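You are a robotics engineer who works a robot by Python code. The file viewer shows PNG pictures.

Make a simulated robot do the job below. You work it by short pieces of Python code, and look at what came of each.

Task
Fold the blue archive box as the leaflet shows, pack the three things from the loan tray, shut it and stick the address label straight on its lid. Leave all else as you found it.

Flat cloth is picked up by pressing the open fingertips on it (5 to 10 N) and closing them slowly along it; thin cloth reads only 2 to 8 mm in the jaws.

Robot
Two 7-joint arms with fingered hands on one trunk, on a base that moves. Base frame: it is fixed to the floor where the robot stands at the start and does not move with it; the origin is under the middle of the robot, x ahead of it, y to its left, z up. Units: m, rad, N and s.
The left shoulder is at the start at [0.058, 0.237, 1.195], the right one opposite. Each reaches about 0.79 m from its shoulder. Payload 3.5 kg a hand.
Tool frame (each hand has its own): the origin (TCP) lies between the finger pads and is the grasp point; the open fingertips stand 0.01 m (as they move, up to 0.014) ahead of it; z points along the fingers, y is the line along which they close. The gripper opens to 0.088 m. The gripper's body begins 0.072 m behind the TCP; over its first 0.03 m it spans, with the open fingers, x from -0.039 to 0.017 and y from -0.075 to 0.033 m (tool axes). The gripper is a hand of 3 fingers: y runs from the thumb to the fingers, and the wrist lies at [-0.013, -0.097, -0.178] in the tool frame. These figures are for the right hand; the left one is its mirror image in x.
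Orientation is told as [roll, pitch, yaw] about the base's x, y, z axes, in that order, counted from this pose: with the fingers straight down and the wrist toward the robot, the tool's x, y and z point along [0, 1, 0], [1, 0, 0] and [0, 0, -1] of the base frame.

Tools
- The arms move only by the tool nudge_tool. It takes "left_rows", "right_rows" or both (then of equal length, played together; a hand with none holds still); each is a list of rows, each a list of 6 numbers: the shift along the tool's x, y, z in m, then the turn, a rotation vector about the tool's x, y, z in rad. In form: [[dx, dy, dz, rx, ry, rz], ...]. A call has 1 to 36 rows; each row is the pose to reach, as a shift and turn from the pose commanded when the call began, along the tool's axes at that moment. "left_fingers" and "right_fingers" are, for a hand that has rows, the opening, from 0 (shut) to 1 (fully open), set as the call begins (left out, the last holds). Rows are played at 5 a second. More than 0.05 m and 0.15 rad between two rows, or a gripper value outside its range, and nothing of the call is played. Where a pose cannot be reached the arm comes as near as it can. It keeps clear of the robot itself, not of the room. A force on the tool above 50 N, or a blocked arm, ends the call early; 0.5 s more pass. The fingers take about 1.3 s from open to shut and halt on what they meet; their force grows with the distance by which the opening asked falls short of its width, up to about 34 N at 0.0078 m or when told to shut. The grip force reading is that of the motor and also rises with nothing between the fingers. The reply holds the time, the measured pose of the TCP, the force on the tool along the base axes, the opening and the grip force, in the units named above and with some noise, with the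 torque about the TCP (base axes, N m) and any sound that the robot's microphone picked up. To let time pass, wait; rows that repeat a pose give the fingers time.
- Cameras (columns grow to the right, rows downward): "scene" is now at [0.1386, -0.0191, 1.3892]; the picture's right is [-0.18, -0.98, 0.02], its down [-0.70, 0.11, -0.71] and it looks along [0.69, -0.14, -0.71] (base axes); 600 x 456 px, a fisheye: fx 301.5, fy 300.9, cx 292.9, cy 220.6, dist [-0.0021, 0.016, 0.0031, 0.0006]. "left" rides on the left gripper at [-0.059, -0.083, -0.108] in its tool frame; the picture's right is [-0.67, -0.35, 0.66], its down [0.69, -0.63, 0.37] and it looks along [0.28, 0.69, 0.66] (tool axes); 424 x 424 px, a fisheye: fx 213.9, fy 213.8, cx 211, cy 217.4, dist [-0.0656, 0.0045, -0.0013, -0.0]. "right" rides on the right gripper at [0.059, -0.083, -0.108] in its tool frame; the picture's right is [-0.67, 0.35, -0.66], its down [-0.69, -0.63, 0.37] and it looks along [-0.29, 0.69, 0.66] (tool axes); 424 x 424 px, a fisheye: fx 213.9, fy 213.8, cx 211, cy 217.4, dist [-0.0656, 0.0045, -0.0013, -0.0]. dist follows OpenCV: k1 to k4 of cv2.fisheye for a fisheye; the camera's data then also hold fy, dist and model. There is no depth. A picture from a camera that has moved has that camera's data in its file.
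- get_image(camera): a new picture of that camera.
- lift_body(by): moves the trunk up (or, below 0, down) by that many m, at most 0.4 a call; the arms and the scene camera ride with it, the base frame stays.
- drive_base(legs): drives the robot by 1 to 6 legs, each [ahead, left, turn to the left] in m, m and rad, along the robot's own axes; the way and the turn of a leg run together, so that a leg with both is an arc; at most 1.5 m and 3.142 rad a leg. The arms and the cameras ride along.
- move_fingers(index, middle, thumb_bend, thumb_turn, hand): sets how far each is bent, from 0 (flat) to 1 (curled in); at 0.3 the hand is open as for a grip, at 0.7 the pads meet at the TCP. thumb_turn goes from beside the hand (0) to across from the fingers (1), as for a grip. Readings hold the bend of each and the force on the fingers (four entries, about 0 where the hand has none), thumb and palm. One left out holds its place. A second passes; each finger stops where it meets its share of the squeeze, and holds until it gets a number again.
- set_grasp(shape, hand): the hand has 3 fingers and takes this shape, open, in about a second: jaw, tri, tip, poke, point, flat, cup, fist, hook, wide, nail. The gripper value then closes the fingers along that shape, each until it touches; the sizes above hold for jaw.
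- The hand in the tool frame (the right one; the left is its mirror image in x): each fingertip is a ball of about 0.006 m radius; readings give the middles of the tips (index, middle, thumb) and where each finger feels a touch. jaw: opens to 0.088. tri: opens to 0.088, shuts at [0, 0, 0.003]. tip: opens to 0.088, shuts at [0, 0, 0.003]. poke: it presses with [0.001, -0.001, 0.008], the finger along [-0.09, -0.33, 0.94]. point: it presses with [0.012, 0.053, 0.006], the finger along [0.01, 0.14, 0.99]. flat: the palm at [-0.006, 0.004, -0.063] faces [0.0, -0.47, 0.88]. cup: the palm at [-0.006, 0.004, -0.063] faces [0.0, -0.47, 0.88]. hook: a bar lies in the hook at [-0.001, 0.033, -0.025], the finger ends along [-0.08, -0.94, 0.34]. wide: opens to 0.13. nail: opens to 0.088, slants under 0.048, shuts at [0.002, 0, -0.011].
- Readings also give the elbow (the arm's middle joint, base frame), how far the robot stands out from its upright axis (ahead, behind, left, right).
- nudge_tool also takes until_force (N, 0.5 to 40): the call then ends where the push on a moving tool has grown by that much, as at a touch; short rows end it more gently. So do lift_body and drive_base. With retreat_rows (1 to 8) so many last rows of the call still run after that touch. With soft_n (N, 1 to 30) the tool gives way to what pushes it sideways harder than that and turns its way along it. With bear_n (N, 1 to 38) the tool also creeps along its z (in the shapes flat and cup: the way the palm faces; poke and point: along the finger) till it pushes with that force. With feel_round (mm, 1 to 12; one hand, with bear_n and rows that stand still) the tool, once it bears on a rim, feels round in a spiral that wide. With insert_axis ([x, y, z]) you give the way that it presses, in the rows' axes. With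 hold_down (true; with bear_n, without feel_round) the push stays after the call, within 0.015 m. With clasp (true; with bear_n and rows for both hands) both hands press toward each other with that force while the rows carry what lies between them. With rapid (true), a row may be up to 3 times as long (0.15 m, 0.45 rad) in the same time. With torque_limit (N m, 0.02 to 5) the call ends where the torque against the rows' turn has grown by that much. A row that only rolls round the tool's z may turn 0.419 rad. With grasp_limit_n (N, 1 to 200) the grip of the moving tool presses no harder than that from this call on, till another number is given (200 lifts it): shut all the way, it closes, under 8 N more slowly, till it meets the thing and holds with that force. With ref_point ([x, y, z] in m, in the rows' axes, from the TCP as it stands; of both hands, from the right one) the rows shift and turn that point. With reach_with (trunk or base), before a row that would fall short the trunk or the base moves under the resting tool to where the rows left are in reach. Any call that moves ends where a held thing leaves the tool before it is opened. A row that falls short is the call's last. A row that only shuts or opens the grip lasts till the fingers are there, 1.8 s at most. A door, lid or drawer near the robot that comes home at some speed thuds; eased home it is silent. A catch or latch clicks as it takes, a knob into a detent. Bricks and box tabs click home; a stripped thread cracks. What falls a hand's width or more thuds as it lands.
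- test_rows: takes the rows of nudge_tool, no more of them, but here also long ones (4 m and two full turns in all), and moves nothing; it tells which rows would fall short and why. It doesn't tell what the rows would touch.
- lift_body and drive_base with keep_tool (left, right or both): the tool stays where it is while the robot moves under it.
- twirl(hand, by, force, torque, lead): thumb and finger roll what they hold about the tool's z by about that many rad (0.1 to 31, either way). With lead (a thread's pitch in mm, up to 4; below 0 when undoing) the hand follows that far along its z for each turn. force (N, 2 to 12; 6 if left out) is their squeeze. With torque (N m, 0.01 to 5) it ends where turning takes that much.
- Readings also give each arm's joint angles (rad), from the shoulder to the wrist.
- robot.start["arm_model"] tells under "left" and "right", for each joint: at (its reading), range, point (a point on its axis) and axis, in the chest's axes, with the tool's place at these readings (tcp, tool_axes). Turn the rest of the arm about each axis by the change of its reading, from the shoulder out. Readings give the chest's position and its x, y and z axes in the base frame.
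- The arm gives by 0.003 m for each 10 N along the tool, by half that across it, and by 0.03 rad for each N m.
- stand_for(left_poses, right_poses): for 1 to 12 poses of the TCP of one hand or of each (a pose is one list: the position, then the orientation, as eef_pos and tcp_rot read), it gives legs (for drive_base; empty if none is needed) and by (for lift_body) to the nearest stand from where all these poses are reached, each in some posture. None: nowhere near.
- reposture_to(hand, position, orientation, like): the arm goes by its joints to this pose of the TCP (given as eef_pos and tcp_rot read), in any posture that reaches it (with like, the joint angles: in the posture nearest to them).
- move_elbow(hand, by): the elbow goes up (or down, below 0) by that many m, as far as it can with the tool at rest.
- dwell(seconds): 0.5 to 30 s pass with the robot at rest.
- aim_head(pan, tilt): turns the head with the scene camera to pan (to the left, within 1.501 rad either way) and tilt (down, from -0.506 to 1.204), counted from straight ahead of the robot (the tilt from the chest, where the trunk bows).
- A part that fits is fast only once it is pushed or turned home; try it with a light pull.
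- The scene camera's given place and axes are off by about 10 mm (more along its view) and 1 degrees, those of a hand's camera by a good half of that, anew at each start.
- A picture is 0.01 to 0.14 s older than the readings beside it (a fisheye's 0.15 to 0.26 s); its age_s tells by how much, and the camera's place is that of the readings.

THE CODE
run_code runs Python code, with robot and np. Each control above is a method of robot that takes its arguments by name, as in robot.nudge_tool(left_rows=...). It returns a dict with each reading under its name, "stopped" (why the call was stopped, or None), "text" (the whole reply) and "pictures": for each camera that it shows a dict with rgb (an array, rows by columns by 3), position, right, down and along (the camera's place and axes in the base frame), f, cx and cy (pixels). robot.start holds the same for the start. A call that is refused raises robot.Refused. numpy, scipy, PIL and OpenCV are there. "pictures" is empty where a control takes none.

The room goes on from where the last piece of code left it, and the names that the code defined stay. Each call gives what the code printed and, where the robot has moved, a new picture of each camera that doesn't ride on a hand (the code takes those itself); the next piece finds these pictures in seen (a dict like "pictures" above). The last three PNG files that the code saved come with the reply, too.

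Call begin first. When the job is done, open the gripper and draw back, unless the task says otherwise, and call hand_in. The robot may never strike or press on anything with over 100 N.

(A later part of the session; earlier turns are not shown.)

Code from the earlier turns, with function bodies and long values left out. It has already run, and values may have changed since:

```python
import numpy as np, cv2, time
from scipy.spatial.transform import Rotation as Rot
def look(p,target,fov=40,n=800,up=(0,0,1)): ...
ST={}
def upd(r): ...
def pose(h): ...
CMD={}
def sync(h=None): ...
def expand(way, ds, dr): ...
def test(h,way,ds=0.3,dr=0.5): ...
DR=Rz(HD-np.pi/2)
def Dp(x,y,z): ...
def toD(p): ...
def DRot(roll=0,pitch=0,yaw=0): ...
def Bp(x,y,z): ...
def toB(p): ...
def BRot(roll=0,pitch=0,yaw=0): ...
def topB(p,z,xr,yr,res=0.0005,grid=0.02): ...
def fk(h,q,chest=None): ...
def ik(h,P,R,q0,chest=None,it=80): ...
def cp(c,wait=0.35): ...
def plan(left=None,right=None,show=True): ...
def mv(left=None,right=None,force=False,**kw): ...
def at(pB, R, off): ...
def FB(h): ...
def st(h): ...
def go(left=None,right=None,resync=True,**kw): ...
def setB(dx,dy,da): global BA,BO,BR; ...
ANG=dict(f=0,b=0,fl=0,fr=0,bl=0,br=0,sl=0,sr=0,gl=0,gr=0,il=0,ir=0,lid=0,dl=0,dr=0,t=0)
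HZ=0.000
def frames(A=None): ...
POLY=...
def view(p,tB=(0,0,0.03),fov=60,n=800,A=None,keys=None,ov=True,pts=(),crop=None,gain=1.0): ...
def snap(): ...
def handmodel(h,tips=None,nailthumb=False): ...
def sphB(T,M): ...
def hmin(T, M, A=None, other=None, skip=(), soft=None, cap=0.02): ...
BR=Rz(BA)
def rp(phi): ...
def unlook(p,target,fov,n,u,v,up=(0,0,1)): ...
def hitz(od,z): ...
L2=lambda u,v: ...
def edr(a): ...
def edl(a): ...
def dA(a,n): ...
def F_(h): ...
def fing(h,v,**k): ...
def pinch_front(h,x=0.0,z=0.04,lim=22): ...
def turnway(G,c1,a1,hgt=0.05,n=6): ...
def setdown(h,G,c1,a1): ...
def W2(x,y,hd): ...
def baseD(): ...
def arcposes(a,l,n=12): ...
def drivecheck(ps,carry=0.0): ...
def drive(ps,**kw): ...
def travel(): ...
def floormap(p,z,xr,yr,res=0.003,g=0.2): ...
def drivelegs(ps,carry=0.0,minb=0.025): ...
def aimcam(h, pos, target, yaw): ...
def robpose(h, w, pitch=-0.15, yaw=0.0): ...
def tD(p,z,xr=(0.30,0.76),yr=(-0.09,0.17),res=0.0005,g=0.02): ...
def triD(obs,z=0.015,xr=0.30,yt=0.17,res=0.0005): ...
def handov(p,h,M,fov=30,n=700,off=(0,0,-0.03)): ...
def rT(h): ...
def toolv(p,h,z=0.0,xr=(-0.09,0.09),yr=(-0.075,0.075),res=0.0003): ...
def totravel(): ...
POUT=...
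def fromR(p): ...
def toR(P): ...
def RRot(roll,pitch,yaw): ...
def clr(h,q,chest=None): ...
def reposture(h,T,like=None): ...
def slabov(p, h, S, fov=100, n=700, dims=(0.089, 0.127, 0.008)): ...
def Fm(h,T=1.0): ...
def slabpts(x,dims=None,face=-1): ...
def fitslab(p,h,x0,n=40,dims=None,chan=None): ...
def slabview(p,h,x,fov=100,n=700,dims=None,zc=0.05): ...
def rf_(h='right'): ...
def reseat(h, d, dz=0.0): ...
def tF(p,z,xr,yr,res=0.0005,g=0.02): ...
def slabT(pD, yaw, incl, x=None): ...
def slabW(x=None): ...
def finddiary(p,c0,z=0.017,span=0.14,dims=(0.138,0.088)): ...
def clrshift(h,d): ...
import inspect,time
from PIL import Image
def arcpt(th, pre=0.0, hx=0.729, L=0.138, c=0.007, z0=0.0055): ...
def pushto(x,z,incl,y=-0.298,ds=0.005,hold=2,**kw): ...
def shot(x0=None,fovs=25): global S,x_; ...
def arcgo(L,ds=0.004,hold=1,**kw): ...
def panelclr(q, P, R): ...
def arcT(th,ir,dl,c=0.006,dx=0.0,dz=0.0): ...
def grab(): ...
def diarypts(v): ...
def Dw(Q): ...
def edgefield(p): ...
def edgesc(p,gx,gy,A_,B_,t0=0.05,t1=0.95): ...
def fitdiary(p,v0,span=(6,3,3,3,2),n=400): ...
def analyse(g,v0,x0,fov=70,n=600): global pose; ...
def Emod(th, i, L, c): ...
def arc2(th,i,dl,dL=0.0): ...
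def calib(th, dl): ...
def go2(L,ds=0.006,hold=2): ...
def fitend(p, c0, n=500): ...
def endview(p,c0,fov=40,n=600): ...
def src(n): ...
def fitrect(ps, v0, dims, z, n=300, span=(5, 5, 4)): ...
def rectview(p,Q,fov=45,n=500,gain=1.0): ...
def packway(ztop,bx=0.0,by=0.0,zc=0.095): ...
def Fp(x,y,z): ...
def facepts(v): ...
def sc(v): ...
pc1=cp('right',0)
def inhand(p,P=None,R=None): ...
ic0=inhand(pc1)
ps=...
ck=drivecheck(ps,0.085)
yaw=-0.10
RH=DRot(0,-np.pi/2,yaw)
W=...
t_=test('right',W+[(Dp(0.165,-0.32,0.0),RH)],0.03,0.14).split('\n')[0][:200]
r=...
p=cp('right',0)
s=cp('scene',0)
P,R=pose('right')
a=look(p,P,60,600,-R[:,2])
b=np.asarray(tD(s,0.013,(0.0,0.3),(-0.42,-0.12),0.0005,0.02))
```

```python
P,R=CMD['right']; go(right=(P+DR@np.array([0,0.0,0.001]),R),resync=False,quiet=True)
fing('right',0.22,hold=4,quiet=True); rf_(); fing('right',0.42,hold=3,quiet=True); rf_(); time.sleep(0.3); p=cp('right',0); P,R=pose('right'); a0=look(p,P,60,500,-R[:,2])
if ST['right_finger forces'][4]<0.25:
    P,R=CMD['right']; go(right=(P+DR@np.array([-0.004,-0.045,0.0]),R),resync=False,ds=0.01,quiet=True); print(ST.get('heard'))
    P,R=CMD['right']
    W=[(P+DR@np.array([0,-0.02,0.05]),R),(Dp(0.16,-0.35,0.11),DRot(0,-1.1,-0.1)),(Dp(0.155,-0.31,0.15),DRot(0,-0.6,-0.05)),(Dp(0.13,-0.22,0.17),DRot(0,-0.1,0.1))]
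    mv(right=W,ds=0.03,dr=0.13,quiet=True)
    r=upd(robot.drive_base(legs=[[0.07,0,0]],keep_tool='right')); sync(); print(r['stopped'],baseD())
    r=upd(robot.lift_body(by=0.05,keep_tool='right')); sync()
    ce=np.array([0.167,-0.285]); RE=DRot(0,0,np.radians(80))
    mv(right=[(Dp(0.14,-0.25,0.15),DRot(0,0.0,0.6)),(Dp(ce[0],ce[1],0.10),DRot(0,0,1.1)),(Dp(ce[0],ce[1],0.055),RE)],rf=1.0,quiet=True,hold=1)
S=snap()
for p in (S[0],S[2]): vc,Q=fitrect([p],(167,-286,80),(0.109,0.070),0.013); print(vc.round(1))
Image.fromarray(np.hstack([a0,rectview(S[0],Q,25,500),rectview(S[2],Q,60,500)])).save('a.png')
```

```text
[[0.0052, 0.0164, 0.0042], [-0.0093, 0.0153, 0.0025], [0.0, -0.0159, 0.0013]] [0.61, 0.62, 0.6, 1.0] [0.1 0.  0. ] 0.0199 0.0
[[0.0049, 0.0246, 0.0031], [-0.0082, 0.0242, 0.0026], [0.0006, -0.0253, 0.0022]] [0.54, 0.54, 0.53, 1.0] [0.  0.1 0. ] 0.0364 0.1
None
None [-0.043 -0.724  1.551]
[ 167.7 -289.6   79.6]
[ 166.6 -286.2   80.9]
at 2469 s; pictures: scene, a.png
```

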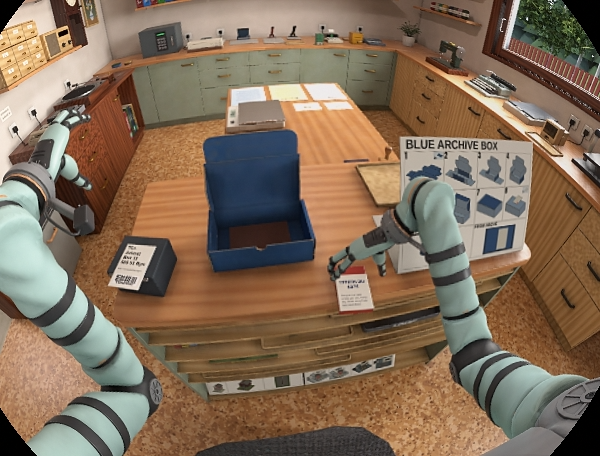

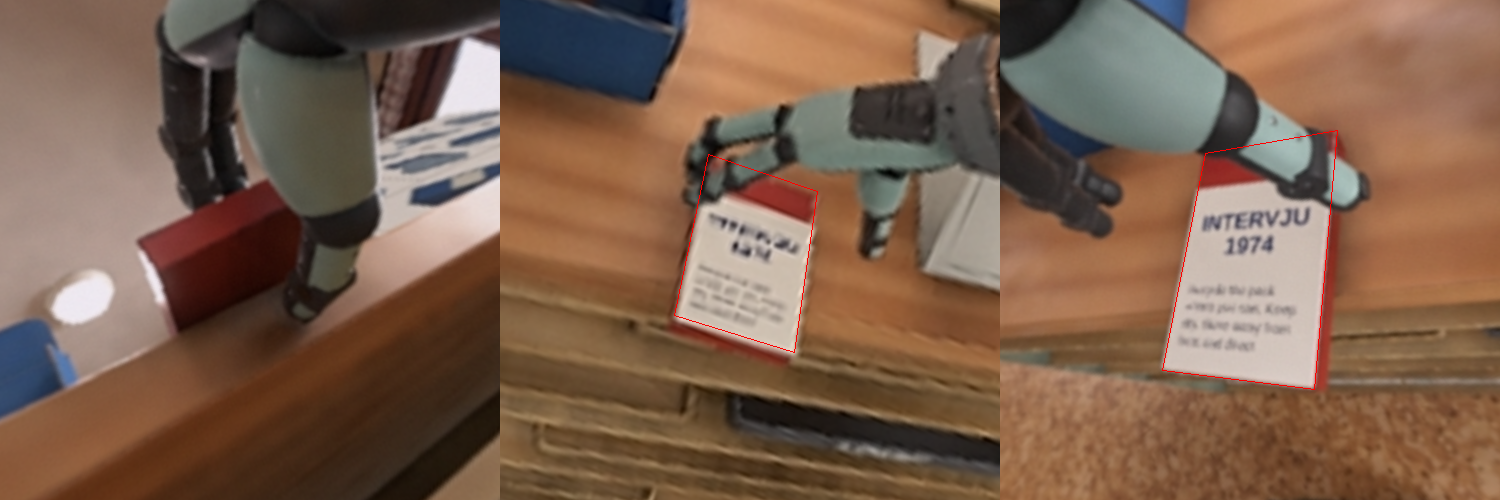

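```python
ce=np.array([0.167,-0.285]); RE=DRot(0,0,np.radians(80.7))
go(right=(Dp(ce[0],ce[1],0.018),RE),resync=False,ds=0.007,quiet=True,until_force=3)
r=go(right=(Dp(ce[0],ce[1],-0.004),RE),resync=False,ds=0.002,quiet=True,until_force=2.5); z=toD(pose('right')[0])[2]; print(r['stopped'] is not None,round(z,4))
go(right=(Dp(ce[0],ce[1],z+0.0025),RE),resync=False,quiet=True)
fing('right',0.55,hold=5,grasp_limit_n=16,quiet=True); rf_(); print(ST['right_ft_force'],toD(pose('right')[0]).round(4))
ok=0.058<ST['right_width']<0.075 and z<0.011
if ok:
    W=packway(0.03,by=0.004,zc=0.10)
    r=go(right=W[:1],resync=False,ds=0.006,quiet=True); rf_()
    r=go(right=W[1:],resync=False,ds=0.022,dr=0.14,quiet=True); print(r['stopped'],ST['right_width'])
    if not r['stopped']:
        r=go(right=(Bp(0,0.004,0.046),BRot(0,0,0)),resync=False,ds=0.008,until_force=3,quiet=True); print(r['stopped'],toB(pose('right')[0]),FB('right').round(1))
        if not r['stopped']:
            r=go(right=(Bp(0,0.004,0.026),BRot(0,0,0)),resync=False,ds=0.003,until_force=3,quiet=True); print(r['stopped'],toB(pose('right')[0]),FB('right').round(1))
rf_(); S=snap()
Image.fromarray(np.hstack([view(S[0],(0,0,0.04),35,600,gain=1.3,ov=False),view(S[2],(0,0,0.03),100,600,gain=1.5,ov=False)])).save('a.png')
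```

```text
True 0.0037
[[0.0039, 0.0372, 0.0035], [-0.0091, 0.0377, 0.0025], [-0.0009, -0.0387, 0.0033]] [0.41, 0.41, 0.41, 0.99] [10.4  5.1 15.5] 0.065 15.6
[-1.0, 0.8, 0.5] [ 0.1687 -0.2847  0.0068]
[[0.0039, 0.0372, 0.0035], [-0.0091, 0.0377, 0.0025], [0.0005, -0.0398, 0.0028]] [0.41, 0.41, 0.41, 0.98] [10.7  4.6 15.3] 0.0651 16.2
None 0.065
None [0.0022 0.0052 0.047 ] [ 0.3  0.1 -0.7]
stopped in row 5 (right hand): the force on the tool changed by as much as was asked; the commanded pose now lies on the row's line, as far along as the tool got [0.0014 0.0033 0.0371] [-1.1 -0.3 -0.1]
[[0.0044, 0.0367, 0.0046], [-0.0091, 0.0377, 0.0025], [0.0, -0.0397, 0.0032]] [0.41, 0.41, 0.41, 0.99] [10.4  4.7 15.1] 0.065 16.2
at 2487 s; pictures: scene, a.png
```

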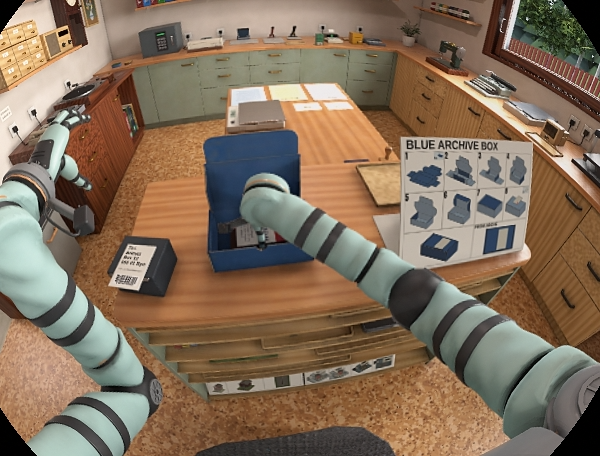

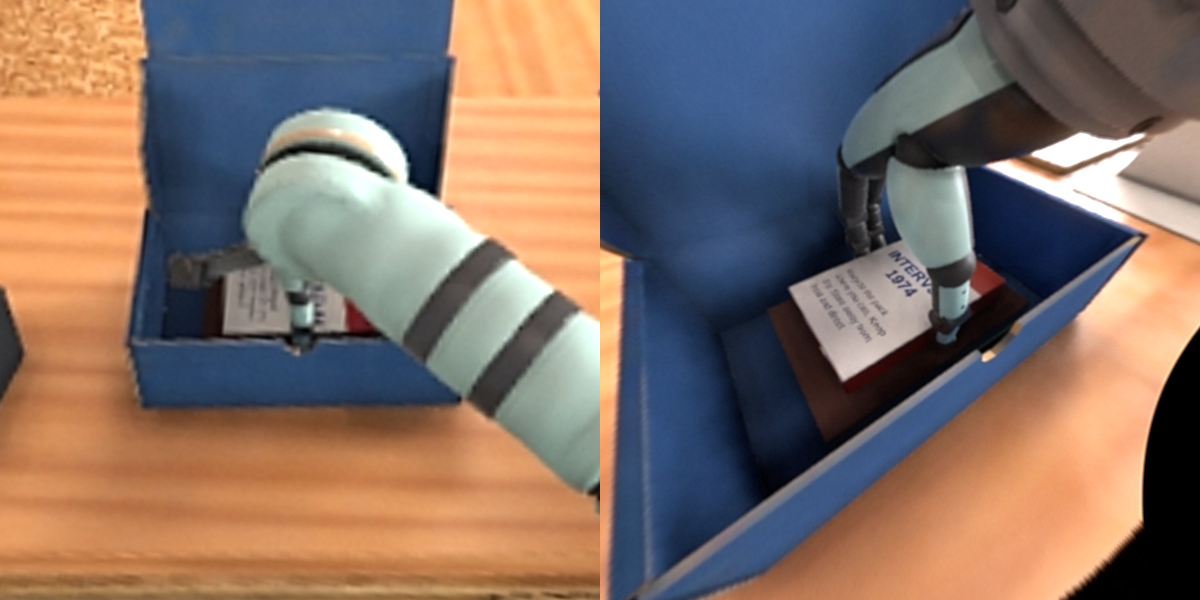

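```python
fing('right',0.9,hold=4,quiet=True); rf_()
r=go(right=(Bp(0,0.002,0.095),BRot(0,0,0)),resync=False,ds=0.008,until_force=4,quiet=True); print(r['stopped'])
if not r['stopped']: go(right=(Bp(0.07,-0.07,0.17),BRot(0,0.0,0.1)),resync=False,quiet=True,hold=1)
S=snap()
Image.fromarray(np.hstack([view(S[0],(0,0,0.09),45,700,gain=1.3),view(S[2],(0,0,0.08),90,700,gain=1.5)])).save('a.png')
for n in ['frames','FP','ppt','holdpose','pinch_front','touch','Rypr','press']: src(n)
```

```text
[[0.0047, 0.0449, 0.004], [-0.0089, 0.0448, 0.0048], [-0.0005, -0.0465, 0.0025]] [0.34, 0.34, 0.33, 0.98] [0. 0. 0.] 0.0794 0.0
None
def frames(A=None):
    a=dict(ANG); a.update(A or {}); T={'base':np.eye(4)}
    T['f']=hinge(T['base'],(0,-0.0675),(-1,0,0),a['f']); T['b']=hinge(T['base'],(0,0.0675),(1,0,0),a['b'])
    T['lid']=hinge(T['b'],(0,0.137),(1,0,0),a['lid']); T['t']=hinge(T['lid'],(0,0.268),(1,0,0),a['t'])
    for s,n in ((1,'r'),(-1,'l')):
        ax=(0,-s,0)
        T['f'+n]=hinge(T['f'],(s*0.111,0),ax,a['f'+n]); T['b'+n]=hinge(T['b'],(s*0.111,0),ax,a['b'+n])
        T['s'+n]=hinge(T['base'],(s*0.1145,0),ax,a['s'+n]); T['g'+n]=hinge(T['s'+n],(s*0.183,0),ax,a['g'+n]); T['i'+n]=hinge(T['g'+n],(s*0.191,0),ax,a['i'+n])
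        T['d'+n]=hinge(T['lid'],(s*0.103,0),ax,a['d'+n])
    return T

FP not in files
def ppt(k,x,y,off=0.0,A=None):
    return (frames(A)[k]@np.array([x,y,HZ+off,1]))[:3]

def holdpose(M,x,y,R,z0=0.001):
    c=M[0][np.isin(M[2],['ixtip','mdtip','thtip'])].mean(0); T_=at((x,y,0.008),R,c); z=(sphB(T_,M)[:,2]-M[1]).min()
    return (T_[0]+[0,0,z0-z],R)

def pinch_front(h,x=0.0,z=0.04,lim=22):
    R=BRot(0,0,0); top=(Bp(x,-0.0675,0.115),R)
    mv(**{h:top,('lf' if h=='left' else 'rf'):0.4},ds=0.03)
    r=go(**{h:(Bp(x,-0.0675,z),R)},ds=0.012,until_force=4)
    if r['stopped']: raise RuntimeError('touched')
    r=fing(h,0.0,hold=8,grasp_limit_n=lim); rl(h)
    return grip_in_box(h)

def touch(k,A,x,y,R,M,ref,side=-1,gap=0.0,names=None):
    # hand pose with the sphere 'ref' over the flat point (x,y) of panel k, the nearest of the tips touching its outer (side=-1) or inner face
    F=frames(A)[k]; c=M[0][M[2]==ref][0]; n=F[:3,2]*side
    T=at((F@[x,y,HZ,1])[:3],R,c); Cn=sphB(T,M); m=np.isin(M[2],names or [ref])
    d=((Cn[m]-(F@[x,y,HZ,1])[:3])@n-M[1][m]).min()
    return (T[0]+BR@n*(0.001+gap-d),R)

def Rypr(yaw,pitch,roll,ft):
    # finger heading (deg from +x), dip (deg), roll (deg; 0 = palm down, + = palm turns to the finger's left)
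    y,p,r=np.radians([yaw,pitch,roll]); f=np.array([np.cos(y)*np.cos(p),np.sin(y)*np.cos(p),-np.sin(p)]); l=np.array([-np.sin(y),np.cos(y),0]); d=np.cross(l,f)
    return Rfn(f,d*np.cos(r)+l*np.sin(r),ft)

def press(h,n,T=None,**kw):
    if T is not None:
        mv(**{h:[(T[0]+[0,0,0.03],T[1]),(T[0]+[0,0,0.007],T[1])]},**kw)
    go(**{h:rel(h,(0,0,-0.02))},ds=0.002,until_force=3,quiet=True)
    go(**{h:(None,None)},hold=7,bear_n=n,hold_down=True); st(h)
at 2496 s; pictures: scene, a.png
```

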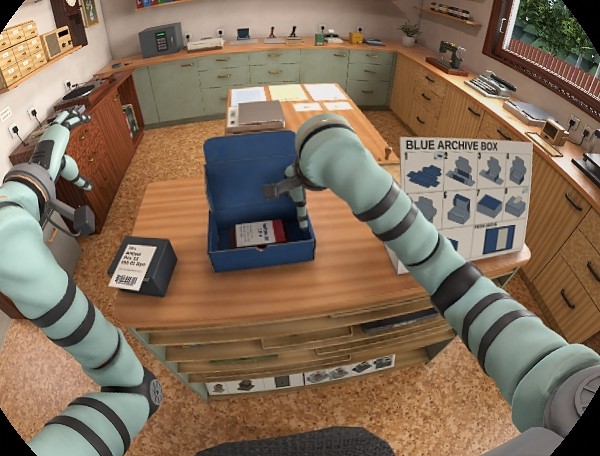

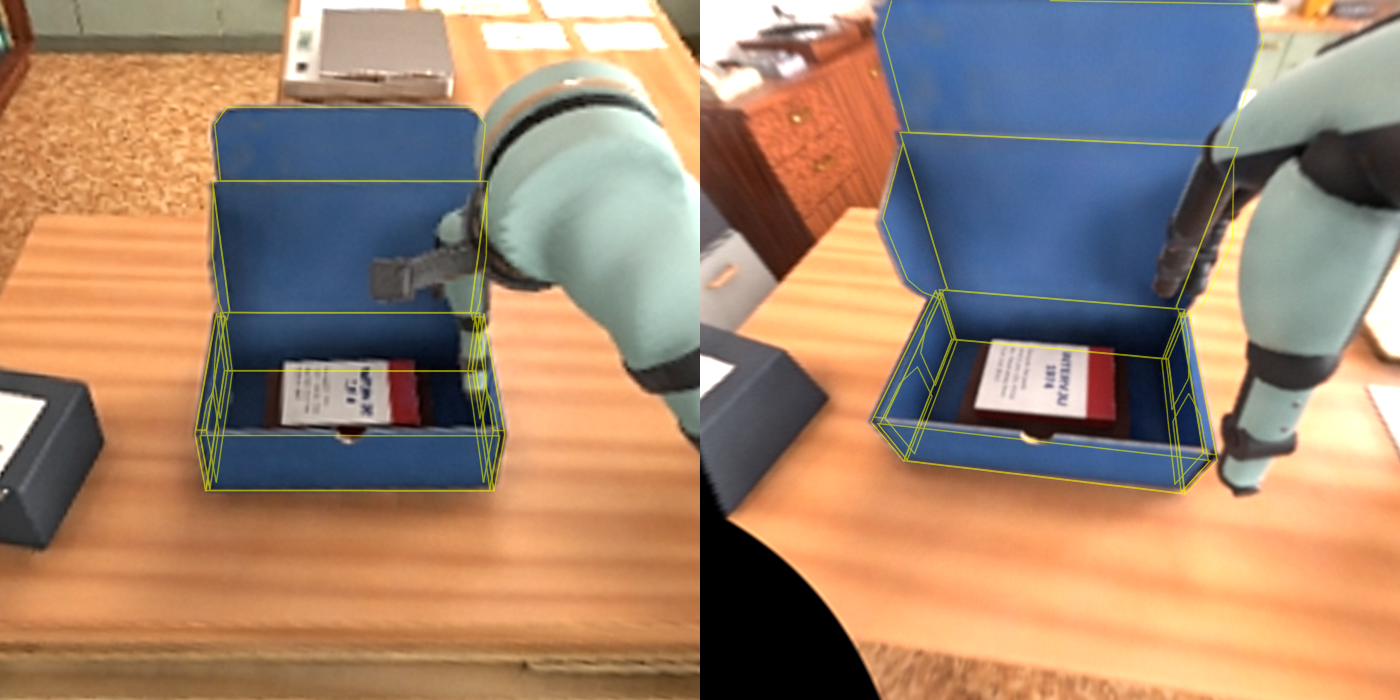

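```python
print((np.array(POLY['dr'])*1000).round(1).tolist(),(np.array(POLY['t'])*1000).round(1).tolist(),HZ)
go(right=(Bp(0.10,-0.13,0.19),BRot(0,0.0,0.1)),resync=False,quiet=True,rf=0.0)
r=upd(robot.drive_base(legs=[[0.075,-0.03,0]],keep_tool='right')); sync(); print(r['stopped'],baseD(),toB(pose('left')[0]).round(3))
TL=(Bp(-0.16,0.0,0.215),BRot(0,0.1,0.0)); TR=(Bp(0.16,0.0,0.215),BRot(0,0.1,0.0))
plan(left=[(Bp(-0.2,-0.06,0.28),BRot(0,-0.4,0)),TL],right=[(Bp(0.15,-0.06,0.21),BRot(0,0.0,0)),TR])
```

```text
[[103000, 140000], [128000, 151000], [148000, 175000], [161000, 198000], [161000, 243000], [103000, 262000]] [[-97000, 268000], [-96000, 315000], [-86000, 328000], [86000, 328000], [96000, 315000], [97000, 268000]] 0.0
None [-0.009 -0.65   1.549] [-0.217 -0.031  0.359]
left {'ik': 0.0, 'leaflet': 0.39, 'holder': 0.125, 'table': 0.116} q [ 1.08 -0.3   0.5   1.77  0.56 -2.6   0.76] elbow [-0.1  -0.26  0.19]
right {'ik': 0.0, 'leaflet': 0.096, 'holder': 0.347, 'table': 0.183} q [ 1.04  0.58 -0.4   1.79  1.63 -2.48  1.75] elbow [ 0.35 -0.22  0.23]
arm-arm 0.164
at 2502 s; pictures: scene
```

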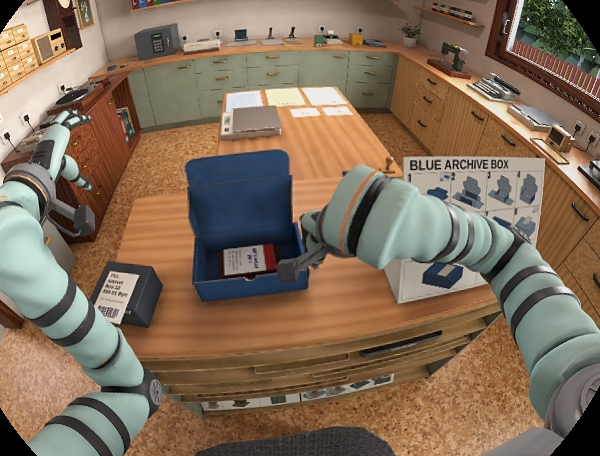

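```python
mv(left=[(Bp(-0.2,-0.06,0.28),BRot(0,-0.4,0)),TL],right=[(Bp(0.15,-0.06,0.21),BRot(0,0.0,0)),TR],lf=0.0,quiet=True,hold=2)
S=snap(); print(toB(S[1]['position']),toB(S[2]['position']))
a=view(S[1],(-0.1,0.02,0.12),45,700,gain=1.4,keys=('dl','lid','il','sl','gl','b','f')); b=view(S[2],(0.1,0.02,0.12),45,700,gain=1.4,keys=('dr','lid','ir','sr','gr','b','f'))
Image.fromarray(np.hstack([a,b])).save('a.png')
a=view(S[1],(-0.1,0.02,0.12),45,700,gain=1.4,ov=False); b=view(S[2],(0.1,0.02,0.12),45,700,gain=1.4,ov=False)
Image.fromarray(np.hstack([a,b])).save('b.png')
```

```text
[-0.1023 -0.0662  0.33  ] [ 0.0989 -0.0807  0.3359]
at 2507 s; pictures: scene, a.png, b.png
```

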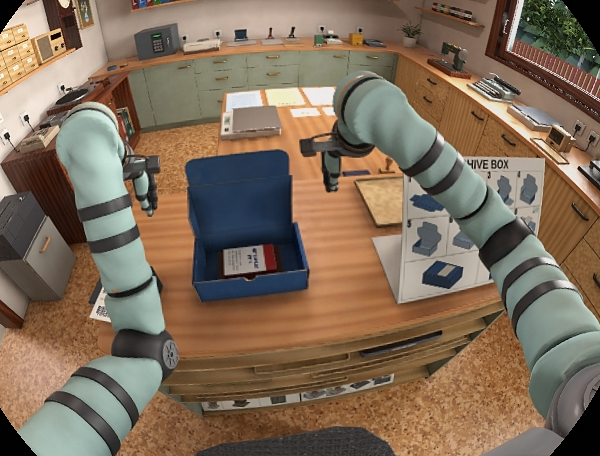

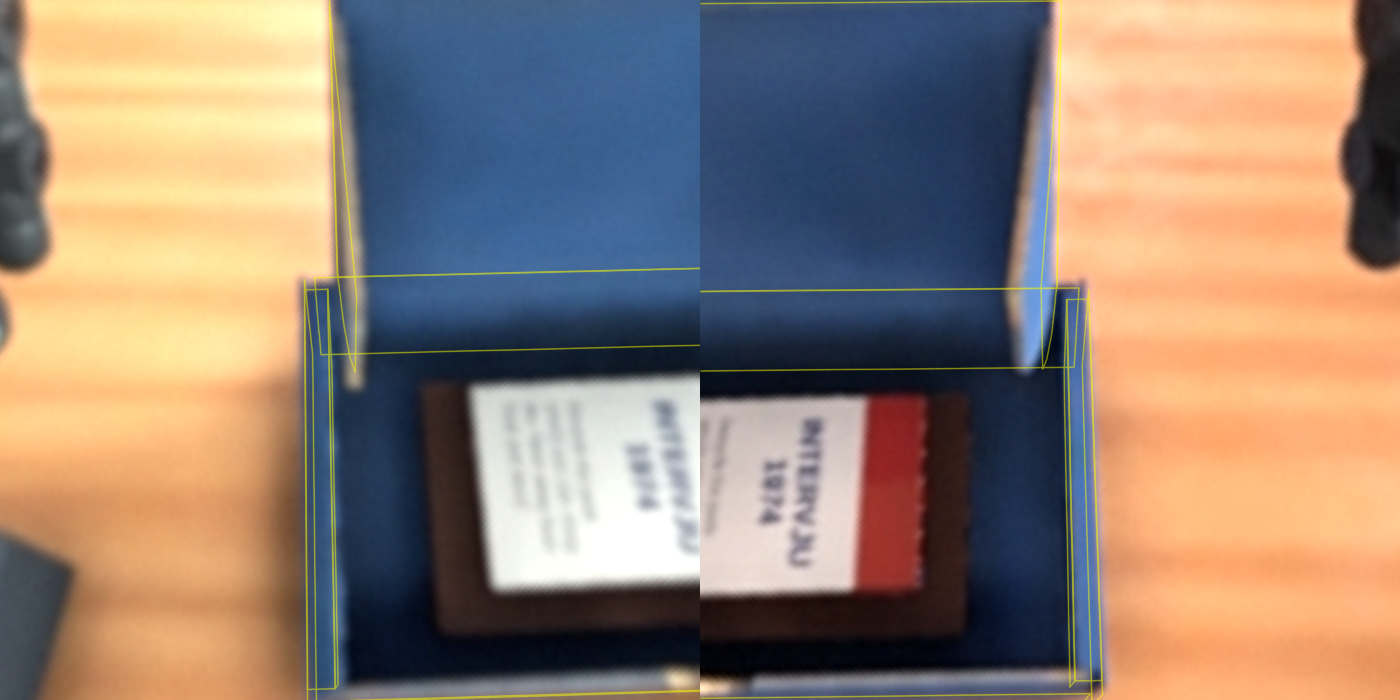

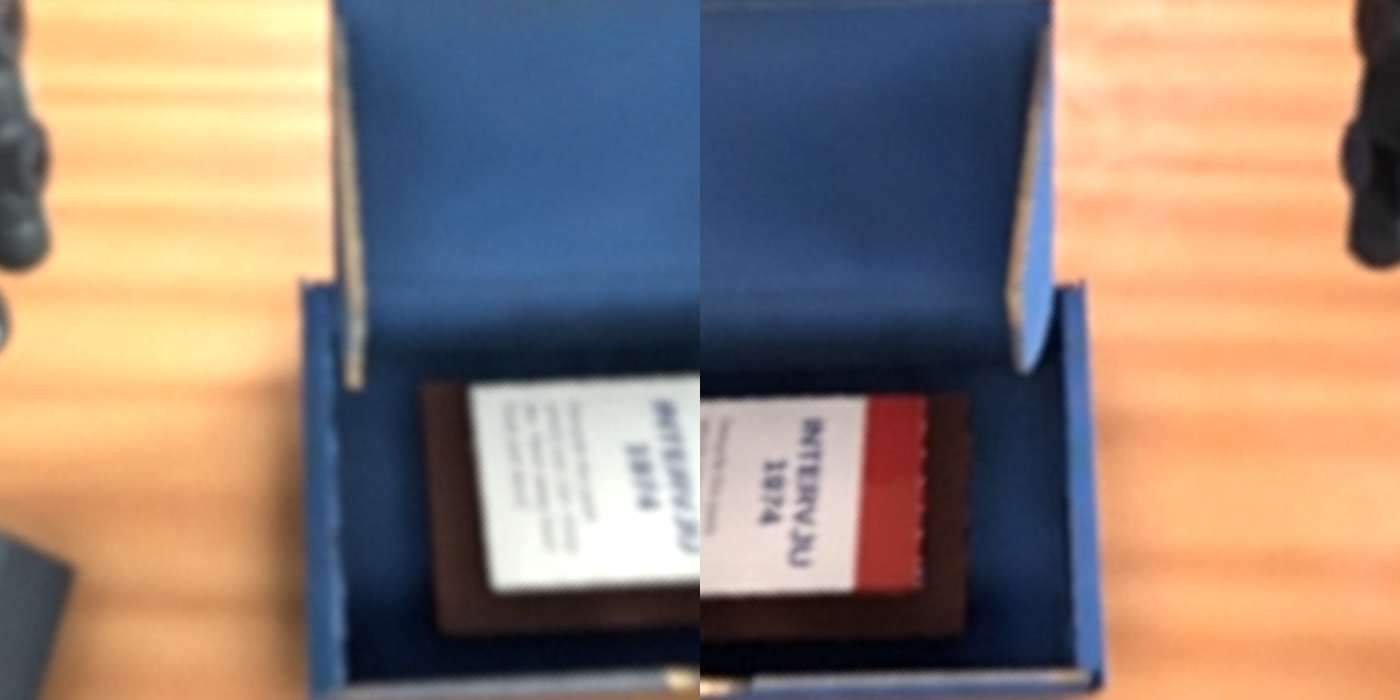

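```python
ANG['dl']=95.0; ANG['dr']=101.0
a=view(S[1],(-0.03,-0.05,0.06),45,700,gain=1.4,keys=('f','il','sl','gl')); b=view(S[2],(0.03,-0.05,0.06),45,700,gain=1.4,keys=('f','ir','sr','gr'))
Image.fromarray(np.hstack([a,b])).save('a.png')
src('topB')
a=np.asarray(topB(S[1],0.067,(-0.14,0.14),(-0.10,0.10),0.0004)) if 'xr' in str(inspect.signature(topB)) else None; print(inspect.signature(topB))
if a is not None:
    b=np.asarray(topB(S[2],0.067,(-0.14,0.14),(-0.10,0.10),0.0004)); Image.fromarray(np.clip(np.hstack([a,b])*1.4,0,255).astype(np.uint8)).save('b.png')
```

```text
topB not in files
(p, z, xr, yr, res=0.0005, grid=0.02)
at 2507 s; pictures: a.png, b.png
```

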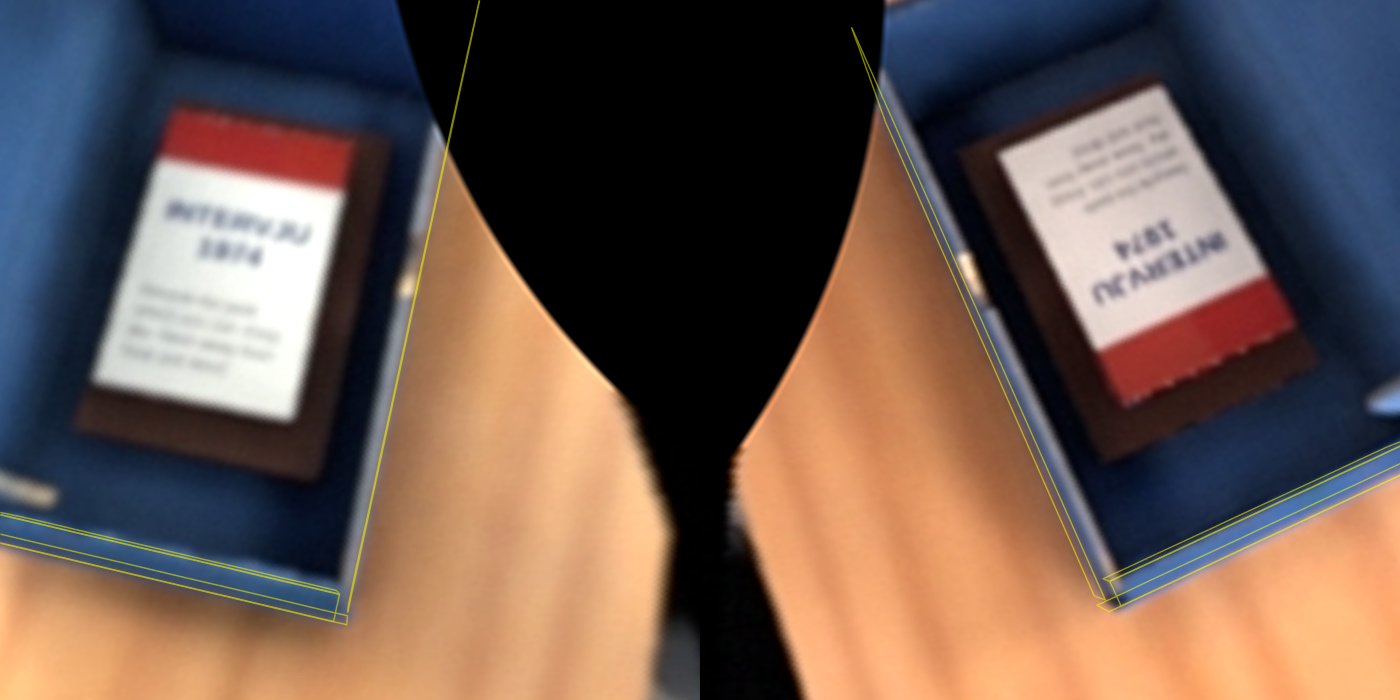

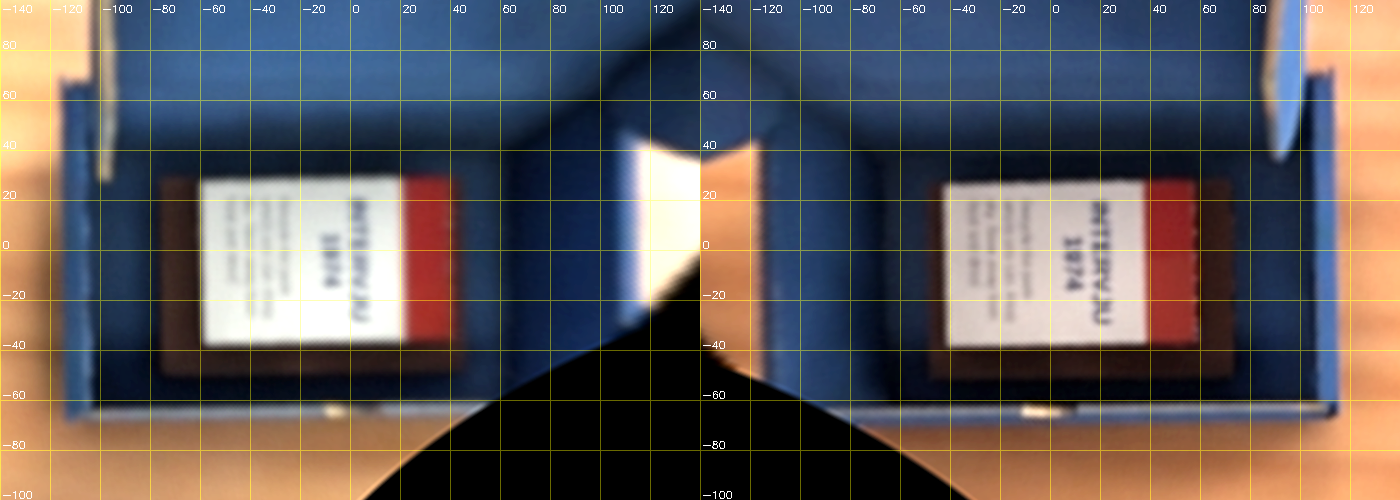

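```python
setB(0,0.0015,0); ANG['f']=92.0; ANG['lid']=1.0
ML=handmodel('left'); MR=handmodel('right'); rf_('left'); rf_('right')
TIPS=['ixtip','mdtip','thtip']
open('h37.py','w').write('''
def Raxes(zB,yB):
    z=np.array(zB,float); z/=np.linalg.norm(z); y=np.array(yB,float); y-=z*(y@z); y/=np.linalg.norm(y); return BR@np.c_[np.cross(y,z),y,z]
def RLs(psi,eps,roll=0):
    psi,eps,roll=np.radians([psi,eps,roll]); z=np.array([np.sin(psi)*np.cos(eps),np.cos(psi)*np.cos(eps),np.sin(eps)]); r=np.array([np.cos(psi),-np.sin(psi),0]); u=np.cross(r,z)
    return Raxes(z,r*np.cos(roll)+u*np.sin(roll))
def tipsmid(M): return M[0][np.isin(M[2],TIPS)].mean(0)
def touchm(k,A,x,y,R,M,side=-1,gap=0.0):
    # middle of the three tips over the flat point, the nearest tip touching the face (board 3 mm)
    F=frames(A)[k]; n=F[:3,2]*side; o=(F@[x,y,0,1])[:3]; T=at(o,R,tipsmid(M)); Cn=sphB(T,M); m=np.isin(M[2],TIPS); d=((Cn[m]-o)@n-M[1][m]).min()
    return (T[0]+BR@n*(0.0015+gap-d),R)
''')
exec(open('h37.py').read())
LAM=15.0; qL=np.array(ST['left_joint angles'])
for psi,eps,roll in [(0,20,0),(0,10,0),(-15,20,0),(15,20,0),(0,20,20),(0,20,-20),(0,20,180)]:
    TLs=touchm('lid',{'lid':LAM},0,0.268-0.027,RLs(psi,eps,roll),ML,side=1)
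    c=hmin(TLs,ML,{'lid':LAM,'t':100},skip=(('ixtip','lid'),('mdtip','lid'),('thtip','lid')))
    q=qL.copy(); em=0
    for P,R in expand({'left':[(Bp(-0.10,-0.08,0.2),Rot.from_matrix(np.array([BRot(0,0,0),TLs[1]])).mean().as_matrix()),(TLs[0]+BR@np.array([0,-0.06,-0.02]),TLs[1]),TLs]},0.03,0.12)['left']: q,e=ik('left',P,R,q); em=max(em,e)
    print(psi,eps,roll,toB(TLs[0]).round(3),round(c[0],4),c[1],'ik',round(em,3),round(e,3),q.round(2),'elb',toB(fk('left',q)[2][3]).round(2),{k:round(float(v),3) for k,v in clr('left',q).items()})
```

```text
[[-0.0054, 0.002, 0.0036], [0.0104, 0.0045, 0.004], [0.0003, -0.008, 0.0035]] [0.7, 0.7, 0.69, 1.0] [0.  0.  0.1] 0.0001 0.1
[[0.0054, -0.0021, 0.0011], [-0.0089, 0.0017, 0.0031], [-0.002, 0.0018, 0.0001]] [0.72, 0.71, 0.71, 1.0] [0.1 0.  0. ] 0.0 16.3
0 20 0 [0.    0.031 0.165] -0.0053 cam-f ik 0.0 0.0 [ 1.19  0.67 -1.61  1.68 -0.84 -1.13  0.92] elb [-0.34 -0.23  0.25] {'leaflet': 0.257, 'holder': 0.052, 'table': 0.054}
0 10 0 [0.    0.031 0.166] -0.0035 md-t ik 0.0 0.0 [ 1.11  0.71 -1.43  1.78 -0.69 -0.91  0.69] elb [-0.35 -0.24  0.24] {'leaflet': 0.256, 'holder': 0.068, 'table': 0.07}
-15 20 0 [0.001 0.031 0.165] -0.0082 cam-f ik 0.0 0.0 [ 1.33  0.53 -1.77  1.67 -0.35 -1.57  0.91] elb [-0.29 -0.2   0.27] {'leaflet': 0.24, 'holder': 0.084, 'table': 0.053}
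15 20 0 [-0.     0.03   0.165] -0.0165 cam-gl ik 0.0 0.0 [ 1.01  0.73 -1.35  1.6  -1.56 -0.71  1.27] elb [-0.36 -0.26  0.22] {'leaflet': 0.275, 'holder': 0.022, 'table': 0.053}
0 20 20 [0.001 0.031 0.166] -0.0038 md-t ik 0.0 0.0 [ 1.04  0.6  -1.48  1.54 -1.17 -1.18  1.38] elb [-0.33 -0.24  0.2 ] {'leaflet': 0.257, 'holder': 0.026, 'table': 0.03}
0 20 -20 [-0.     0.031  0.165] 0.0032 thenar-t ik 0.0 0.0 [ 1.35  0.68 -1.74  1.78 -0.46 -1.16  0.51] elb [-0.33 -0.21  0.29] {'leaflet': 0.259, 'holder': 0.086, 'table': 0.084}
0 20 180 [-0.001  0.03   0.168] 0.0036 thenar-t ik 0.135 0.11 [ 0.35 -0.36 -0.4   1.66 -1.32 -1.1   2.96] elb [-0.1  -0.41  0.07] {'leaflet': 0.257, 'holder': 0.165, 'table': 0.113}
at 2507 s; pictures: none, as the robot has not moved
```

```python
SK=tuple((t,'lid') for t in TIPS); res=[]
for s_ in (0.027,0.031):
 for psi in (-12,-5,2):
  for eps in (16,21,26):
   for roll in (-32,-22,-12):
    T_=touchm('lid',{'lid':LAM},0,0.268-s_,RLs(psi,eps,roll),ML,side=1); c=hmin(T_,ML,{'lid':LAM,'t':100},skip=SK+(('ix','lid'),('md','lid'),('th','lid'))); res.append((round(c[0],4),c[1],s_,psi,eps,roll))
res.sort(reverse=True); print(res[:4]); print([r for r in res if r[2]==0.027][:2])
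_,_,s_,psi,eps,roll=[r for r in res if r[2]==0.031][0]
TLs=touchm('lid',{'lid':LAM},0,0.268-s_,RLs(psi,eps,roll),ML,side=1)
SKT=tuple((t,'t') for t in TIPS); qR=np.array(ST['right_joint angles']); q=qR.copy()
def Rtk(al):
    # right hand for the tuck: thin side forward, leaning by 'al' deg (top of the hand toward the back if >0)
    a=np.radians(al); return Raxes((0,-np.sin(a),-np.cos(a)),(-1,0,0))
for lid,t,al in [(1,0,18),(8,2,15),(15,4,12),(15,25,5),(15,50,0),(15,75,-5),(15,100,-15)]:
    A={'lid':lid,'t':t}; T_=touchm('t',A,0,0.268+0.048,Rtk(al),MR,side=-1); c=hmin(T_,MR,A,other=(TLs,ML),skip=SKT); q,e=ik('right',T_[0],T_[1],q)
    print(lid,t,toB(T_[0]).round(3),round(c[0],4),c[1],round(e,4),q.round(2),{k:round(float(v),3) for k,v in clr('right',q).items()})
```

```text
[(np.float64(0.0095), 'cam-f', 0.031, -12, 26, -22), (np.float64(0.0086), 'thenar-t', 0.031, -12, 26, -32), (np.float64(0.0085), 'thenar-t', 0.027, -12, 26, -22), (np.float64(0.0083), 'thenar-t', 0.031, -5, 26, -32)]
[(np.float64(0.0085), 'thenar-t', 0.027, -12, 26, -22), (np.float64(0.0082), 'thenar-t', 0.027, -5, 26, -22)]
1 0 [0.    0.079 0.251] 0.0017 ix-t 0.0502 [ 1.75  0.14  0.53  0.07  1.18 -2.08 -0.41] {'leaflet': 0.15, 'holder': 0.299, 'table': 0.289}
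8 2 [0.    0.055 0.251] 0.0022 ix-t 0.0205 [ 1.78  0.12  0.7   0.07  1.02 -2.1  -0.42] {'leaflet': 0.162, 'holder': 0.294, 'table': 0.297}
15 4 [0.    0.031 0.248] 0.0027 ix-t 0.007 [ 1.78  0.1   0.7   0.07  1.03 -2.11 -0.43] {'leaflet': 0.17, 'holder': 0.285, 'table': 0.296}
15 25 [0.    0.013 0.243] 0.0037 ix-t 0.0388 [ 1.79  0.08  0.62  0.07  1.03 -2.04 -0.52] {'leaflet': 0.177, 'holder': 0.279, 'table': 0.294}
15 50 [ 0.    -0.005  0.228] 0.0048 ix-t 0.0663 [ 1.78  0.06  0.52  0.07  1.07 -1.98 -0.59] {'leaflet': 0.179, 'holder': 0.263, 'table': 0.281}
15 75 [ 0.    -0.015  0.206] 0.0043 md-t 0.087 [ 1.75  0.04  0.41  0.07  1.11 -1.89 -0.68] {'leaflet': 0.176, 'holder': 0.243, 'table': 0.259}
15 100 [ 0.    -0.015  0.187] 0.0043 md-t 0.1127 [ 1.72  0.02  0.27  0.07  1.12 -1.72 -0.85] {'leaflet': 0.174, 'holder': 0.225, 'table': 0.237}
at 2507 s; pictures: none, as the robot has not moved
```

```python
TLs=touchm('lid',{'lid':LAM},0,0.268-0.027,RLs(-12,26,-22),ML,side=1)
print('shoulder',toB(fk('right',qR)[2][1]).round(3))
def Rtk(al,yw=90):
    a=np.radians(al); w=np.radians(yw); return Raxes((0,-np.sin(a),-np.cos(a)),(-np.sin(w),np.cos(w),0))
for yw in (50,65,80):
  for a0 in (0,8):
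    L=[(1,0,a0),(8,2,a0),(15,4,a0),(15,25,a0/2),(15,50,0),(15,75,-5),(15,100,-15)]
    Wt=[touchm('t',{'lid':l,'t':t},0,0.268+0.05,Rtk(al,yw),MR,side=-1) for l,t,al in L]
    cs=[hmin(T_,MR,{'lid':l,'t':t},other=(TLs,ML),skip=SKT) for T_,(l,t,al) in zip(Wt,L)]
    pre=[(Bp(0.14,0.02,0.29),Rtk(0,yw/2)),(Wt[0][0]+BR@np.array([0.06,0.015,0.04]),Wt[0][1]),(Wt[0][0]+BR@np.array([0,0.015,0.0]),Wt[0][1])]
    res,aa=plan(right=pre+Wt,show=False); q=qR.copy(); q4=9
    for P,R in expand({'right':pre+Wt},0.03,0.12)['right']: q,e=ik('right',P,R,q); q4=min(q4,q[3])
    print(yw,a0,'ik',round(res['right']['ik'],4),'q4min',round(q4,2),[(round(c[0]*1000,1),c[1]) for c in cs[:3]],round(min(c[0] for c in cs[3:])*1000,1),q.round(2))
```

```text
shoulder [ 0.253 -0.478  0.345]
50 0 ik 0.0001 q4min 0.93 [(np.float64(2.8), 'th-t'), (np.float64(4.4), 'ix-t'), (np.float64(5.0), 'ix-t')] 3.6 [ 0.93  0.26 -0.46  1.82  1.14 -1.83  0.61]
50 8 ik 0.0002 q4min 0.65 [(np.float64(4.3), 'ix-t'), (np.float64(5.0), 'ix-t'), (np.float64(5.5), 'ix-t')] 3.6 [ 0.93  0.26 -0.46  1.82  1.14 -1.83  0.61]
65 0 ik 0.0001 q4min 0.73 [(np.float64(2.4), 'ix-t'), (np.float64(3.2), 'ix-t'), (np.float64(3.9), 'ix-t')] 3.8 [ 0.94  0.22 -0.36  1.74  1.31 -1.89  0.31]
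65 8 ik 0.1463 q4min 0.07 [(np.float64(3.1), 'ix-t'), (np.float64(3.8), 'ix-t'), (np.float64(4.4), 'ix-t')] 3.8 [ 1.73  0.   -0.08  0.07  1.24 -1.46 -0.53]
80 0 ik 0.1275 q4min 0.07 [(np.float64(1.0), 'ix-t'), (np.float64(1.8), 'ix-t'), (np.float64(2.6), 'ix-t')] 4.1 [ 1.72  0.02 -0.06  0.07  1.37 -1.6  -0.74]
80 8 ik 0.1275 q4min 0.07 [(np.float64(1.7), 'ix-t'), (np.float64(2.5), 'ix-t'), (np.float64(3.2), 'ix-t')] 4.1 [ 1.72  0.01  0.19  0.07  1.12 -1.61 -0.74]
at 2507 s; pictures: none, as the robot has not moved
```

```python
open('h37.py','a').write('''
def pathclr(h,W,M,A=None,other=None,skip=()):
    cs=[hmin(T_,M,A,other=other,skip=skip) for T_ in expand({h:W},0.008,0.06)[h]]; c=min(cs,key=lambda c:c[0]); return round(float(c[0]),4),c[1],cs.index(c),len(cs)
def slerpR(R0,R1,f): return R0@Rot.from_rotvec(Rot.from_matrix(R0.T@R1).as_rotvec()*f).as_matrix()
''')
exec(open('h37.py').read())
R0=CMD['left'][1]; R1=TLs[1]
WL=[(Bp(-0.15,-0.07,0.25),slerpR(R0,R1,0.2)),(Bp(-0.08,-0.07,0.24),slerpR(R0,R1,0.6)),(Bp(-0.02,-0.04,0.205),R1),(TLs[0]+BR@np.array([0,-0.025,0.012]),R1),TLs]
print(pathclr('left',WL,ML)); plan(left=WL); print(test('left',WL,0.03,0.14).split('\n')[0][:300])
L=[(1,0,4),(8,2,4),(15,4,4),(15,25,2),(15,50,0),(15,75,-5),(15,100,-15)]
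T0=touchm('t',{'lid':1,'t':0},0,0.318,Rtk(4,50),MR,side=-1)
WR=[(Bp(0.15,0.04,0.28),Rtk(0,25)),(T0[0]+BR@np.array([0.12,0.025,0.04]),T0[1]),(T0[0]+BR@np.array([0.03,0.02,0.04]),T0[1]),(T0[0]+BR@np.array([0,0.012,0.0]),T0[1])]
print(pathclr('right',WR,MR)); plan(right=WR); print(test('right',WR,0.03,0.14).split('\n')[0][:300])
```

```text
(0.0133, 'cam-f', 55, 56)
left {'ik': 0.0, 'leaflet': 0.246, 'holder': 0.094, 'table': 0.077} q [ 1.36  0.54 -1.76  1.72 -0.22 -1.52  0.47] elbow [-0.29 -0.2   0.28]
arm-arm 0.103
left hand would fall short: row 3, 4 (row 3: the arm would meet the robot's body; short by 0.009 m and 0.052 rad; another posture of the arm reaches the last pose; with reach_with the robot looks for a place from which the rows are in reach)
(0.0125, 'ixtip-t', 38, 39)
right {'ik': 0.0, 'leaflet': 0.078, 'holder': 0.309, 'table': 0.211} q [ 1.47  0.21 -0.32  0.84  1.46 -1.8   0.33] elbow [ 0.21 -0.18  0.32]
arm-arm 0.117
every row is in reach
at 2507 s; pictures: scene
```

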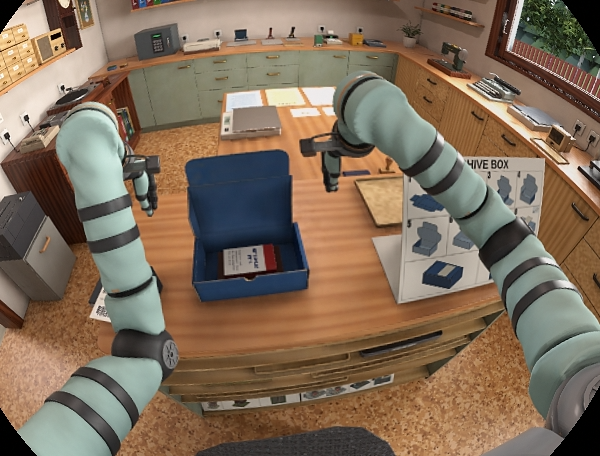

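```python
print(toB(np.array(ST['left_elbow'])).round(2),ST['left_joint angles'])
for first in [(-0.16,-0.02,0.24),(-0.15,-0.03,0.22)]:
    WL=[(Bp(*first),slerpR(R0,R1,0.25)),(Bp(-0.13,-0.05,0.225),slerpR(R0,R1,0.5)),(Bp(-0.06,-0.045,0.22),slerpR(R0,R1,0.8)),(Bp(-0.02,-0.03,0.2),R1),(TLs[0]+BR@np.array([0,-0.025,0.012]),R1),TLs]
    print(pathclr('left',WL,ML)); plan(left=WL); print(test('left',WL,0.03,0.14).split('\n')[0][:300])
```

```text
[-0.15 -0.25  0.17] [1.002, -0.127, 0.3, 1.782, 1.028, -2.869, 1.189]
(0.0133, 'cam-f', 53, 54)
left {'ik': 0.0, 'leaflet': 0.246, 'holder': 0.097, 'table': 0.077} q [ 1.38  0.54 -1.8   1.72 -0.19 -1.54  0.5 ] elbow [-0.29 -0.2   0.28]
arm-arm 0.125
every row is in reach
(0.0133, 'cam-f', 53, 54)
left {'ik': 0.0, 'leaflet': 0.246, 'holder': 0.097, 'table': 0.077} q [ 1.39  0.54 -1.8   1.72 -0.19 -1.54  0.51] elbow [-0.29 -0.2   0.28]
arm-arm 0.125
every row is in reach
at 2507 s; pictures: scene
```

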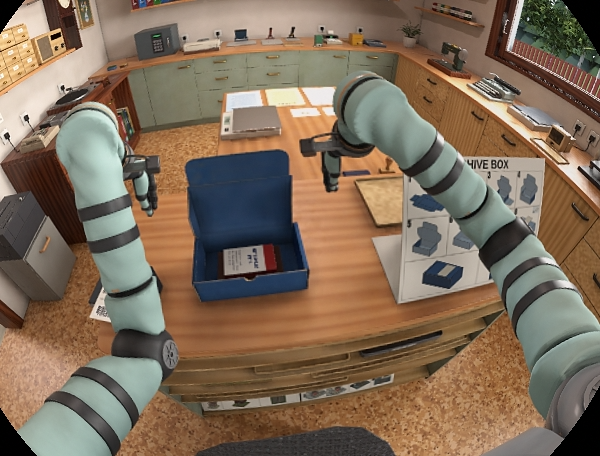

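```python
WL=[(Bp(-0.16,-0.02,0.24),slerpR(R0,R1,0.25)),(Bp(-0.13,-0.05,0.225),slerpR(R0,R1,0.5)),(Bp(-0.06,-0.045,0.22),slerpR(R0,R1,0.8)),(Bp(-0.02,-0.03,0.2),R1)]
mv(left=WL,ds=0.025,dr=0.12,quiet=True); print(clr('left',ST['left_joint angles']),toB(np.array(ST['left_elbow'])).round(2))
r=go(left=[(TLs[0]+BR@np.array([0,-0.025,0.012]),R1),TLs],resync=False,ds=0.006,quiet=True,until_force=3); print(r['stopped'])
mv(right=WR[:3],ds=0.025,quiet=True); r=go(right=WR[3],resync=False,ds=0.006,quiet=True,until_force=2.5); print(r['stopped'])
st('left'); st('right'); S=snap()
Image.fromarray(np.hstack([view(S[0],(0,0,0.14),45,600,gain=1.3),view(S[1],(0,0.05,0.17),90,600,gain=1.5),view(S[2],(0,0.05,0.2),80,600,gain=1.3)])).save('a.png')
```

```text
OFF left 0.0721 1.415
{'leaflet': np.float64(0.5159379998358868), 'holder': np.float64(0.09744912007294003), 'table': np.float64(0.1472048836822784)} [-0.35 -0.28  0.18]
stopped in row 21 (left hand): the force on the tool changed by as much as was asked; the commanded pose now lies on the row's line, as far along as the tool got
OFF right 0.25 0.112
NOTE: the left forearm leant on something, up to 13 N
OFF right 0.2425 0.089
None
left tcp [-0.1575 -0.0139  0.1224] tips [[-0.1554, -0.0128, 0.1141], [-0.1628, -0.0048, 0.1251], [-0.1618, -0.0194, 0.131]] F [-0.4 -0.9  0.2] ff [0.0, 0.0, 0.0, 0.0] bend [0.74, 0.73, 0.75, 1.0]
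right tcp [0.2947 0.1761 0.299 ] tips [[0.2929, 0.1706, 0.2979], [0.2994, 0.1839, 0.2961], [0.2946, 0.1788, 0.2988]] F [ 0.5  1.6 -0.3] ff [0.0, 0.0, 0.1, 0.0] bend [0.72, 0.71, 0.71, 1.0]
at 2526 s; pictures: scene, a.png
```

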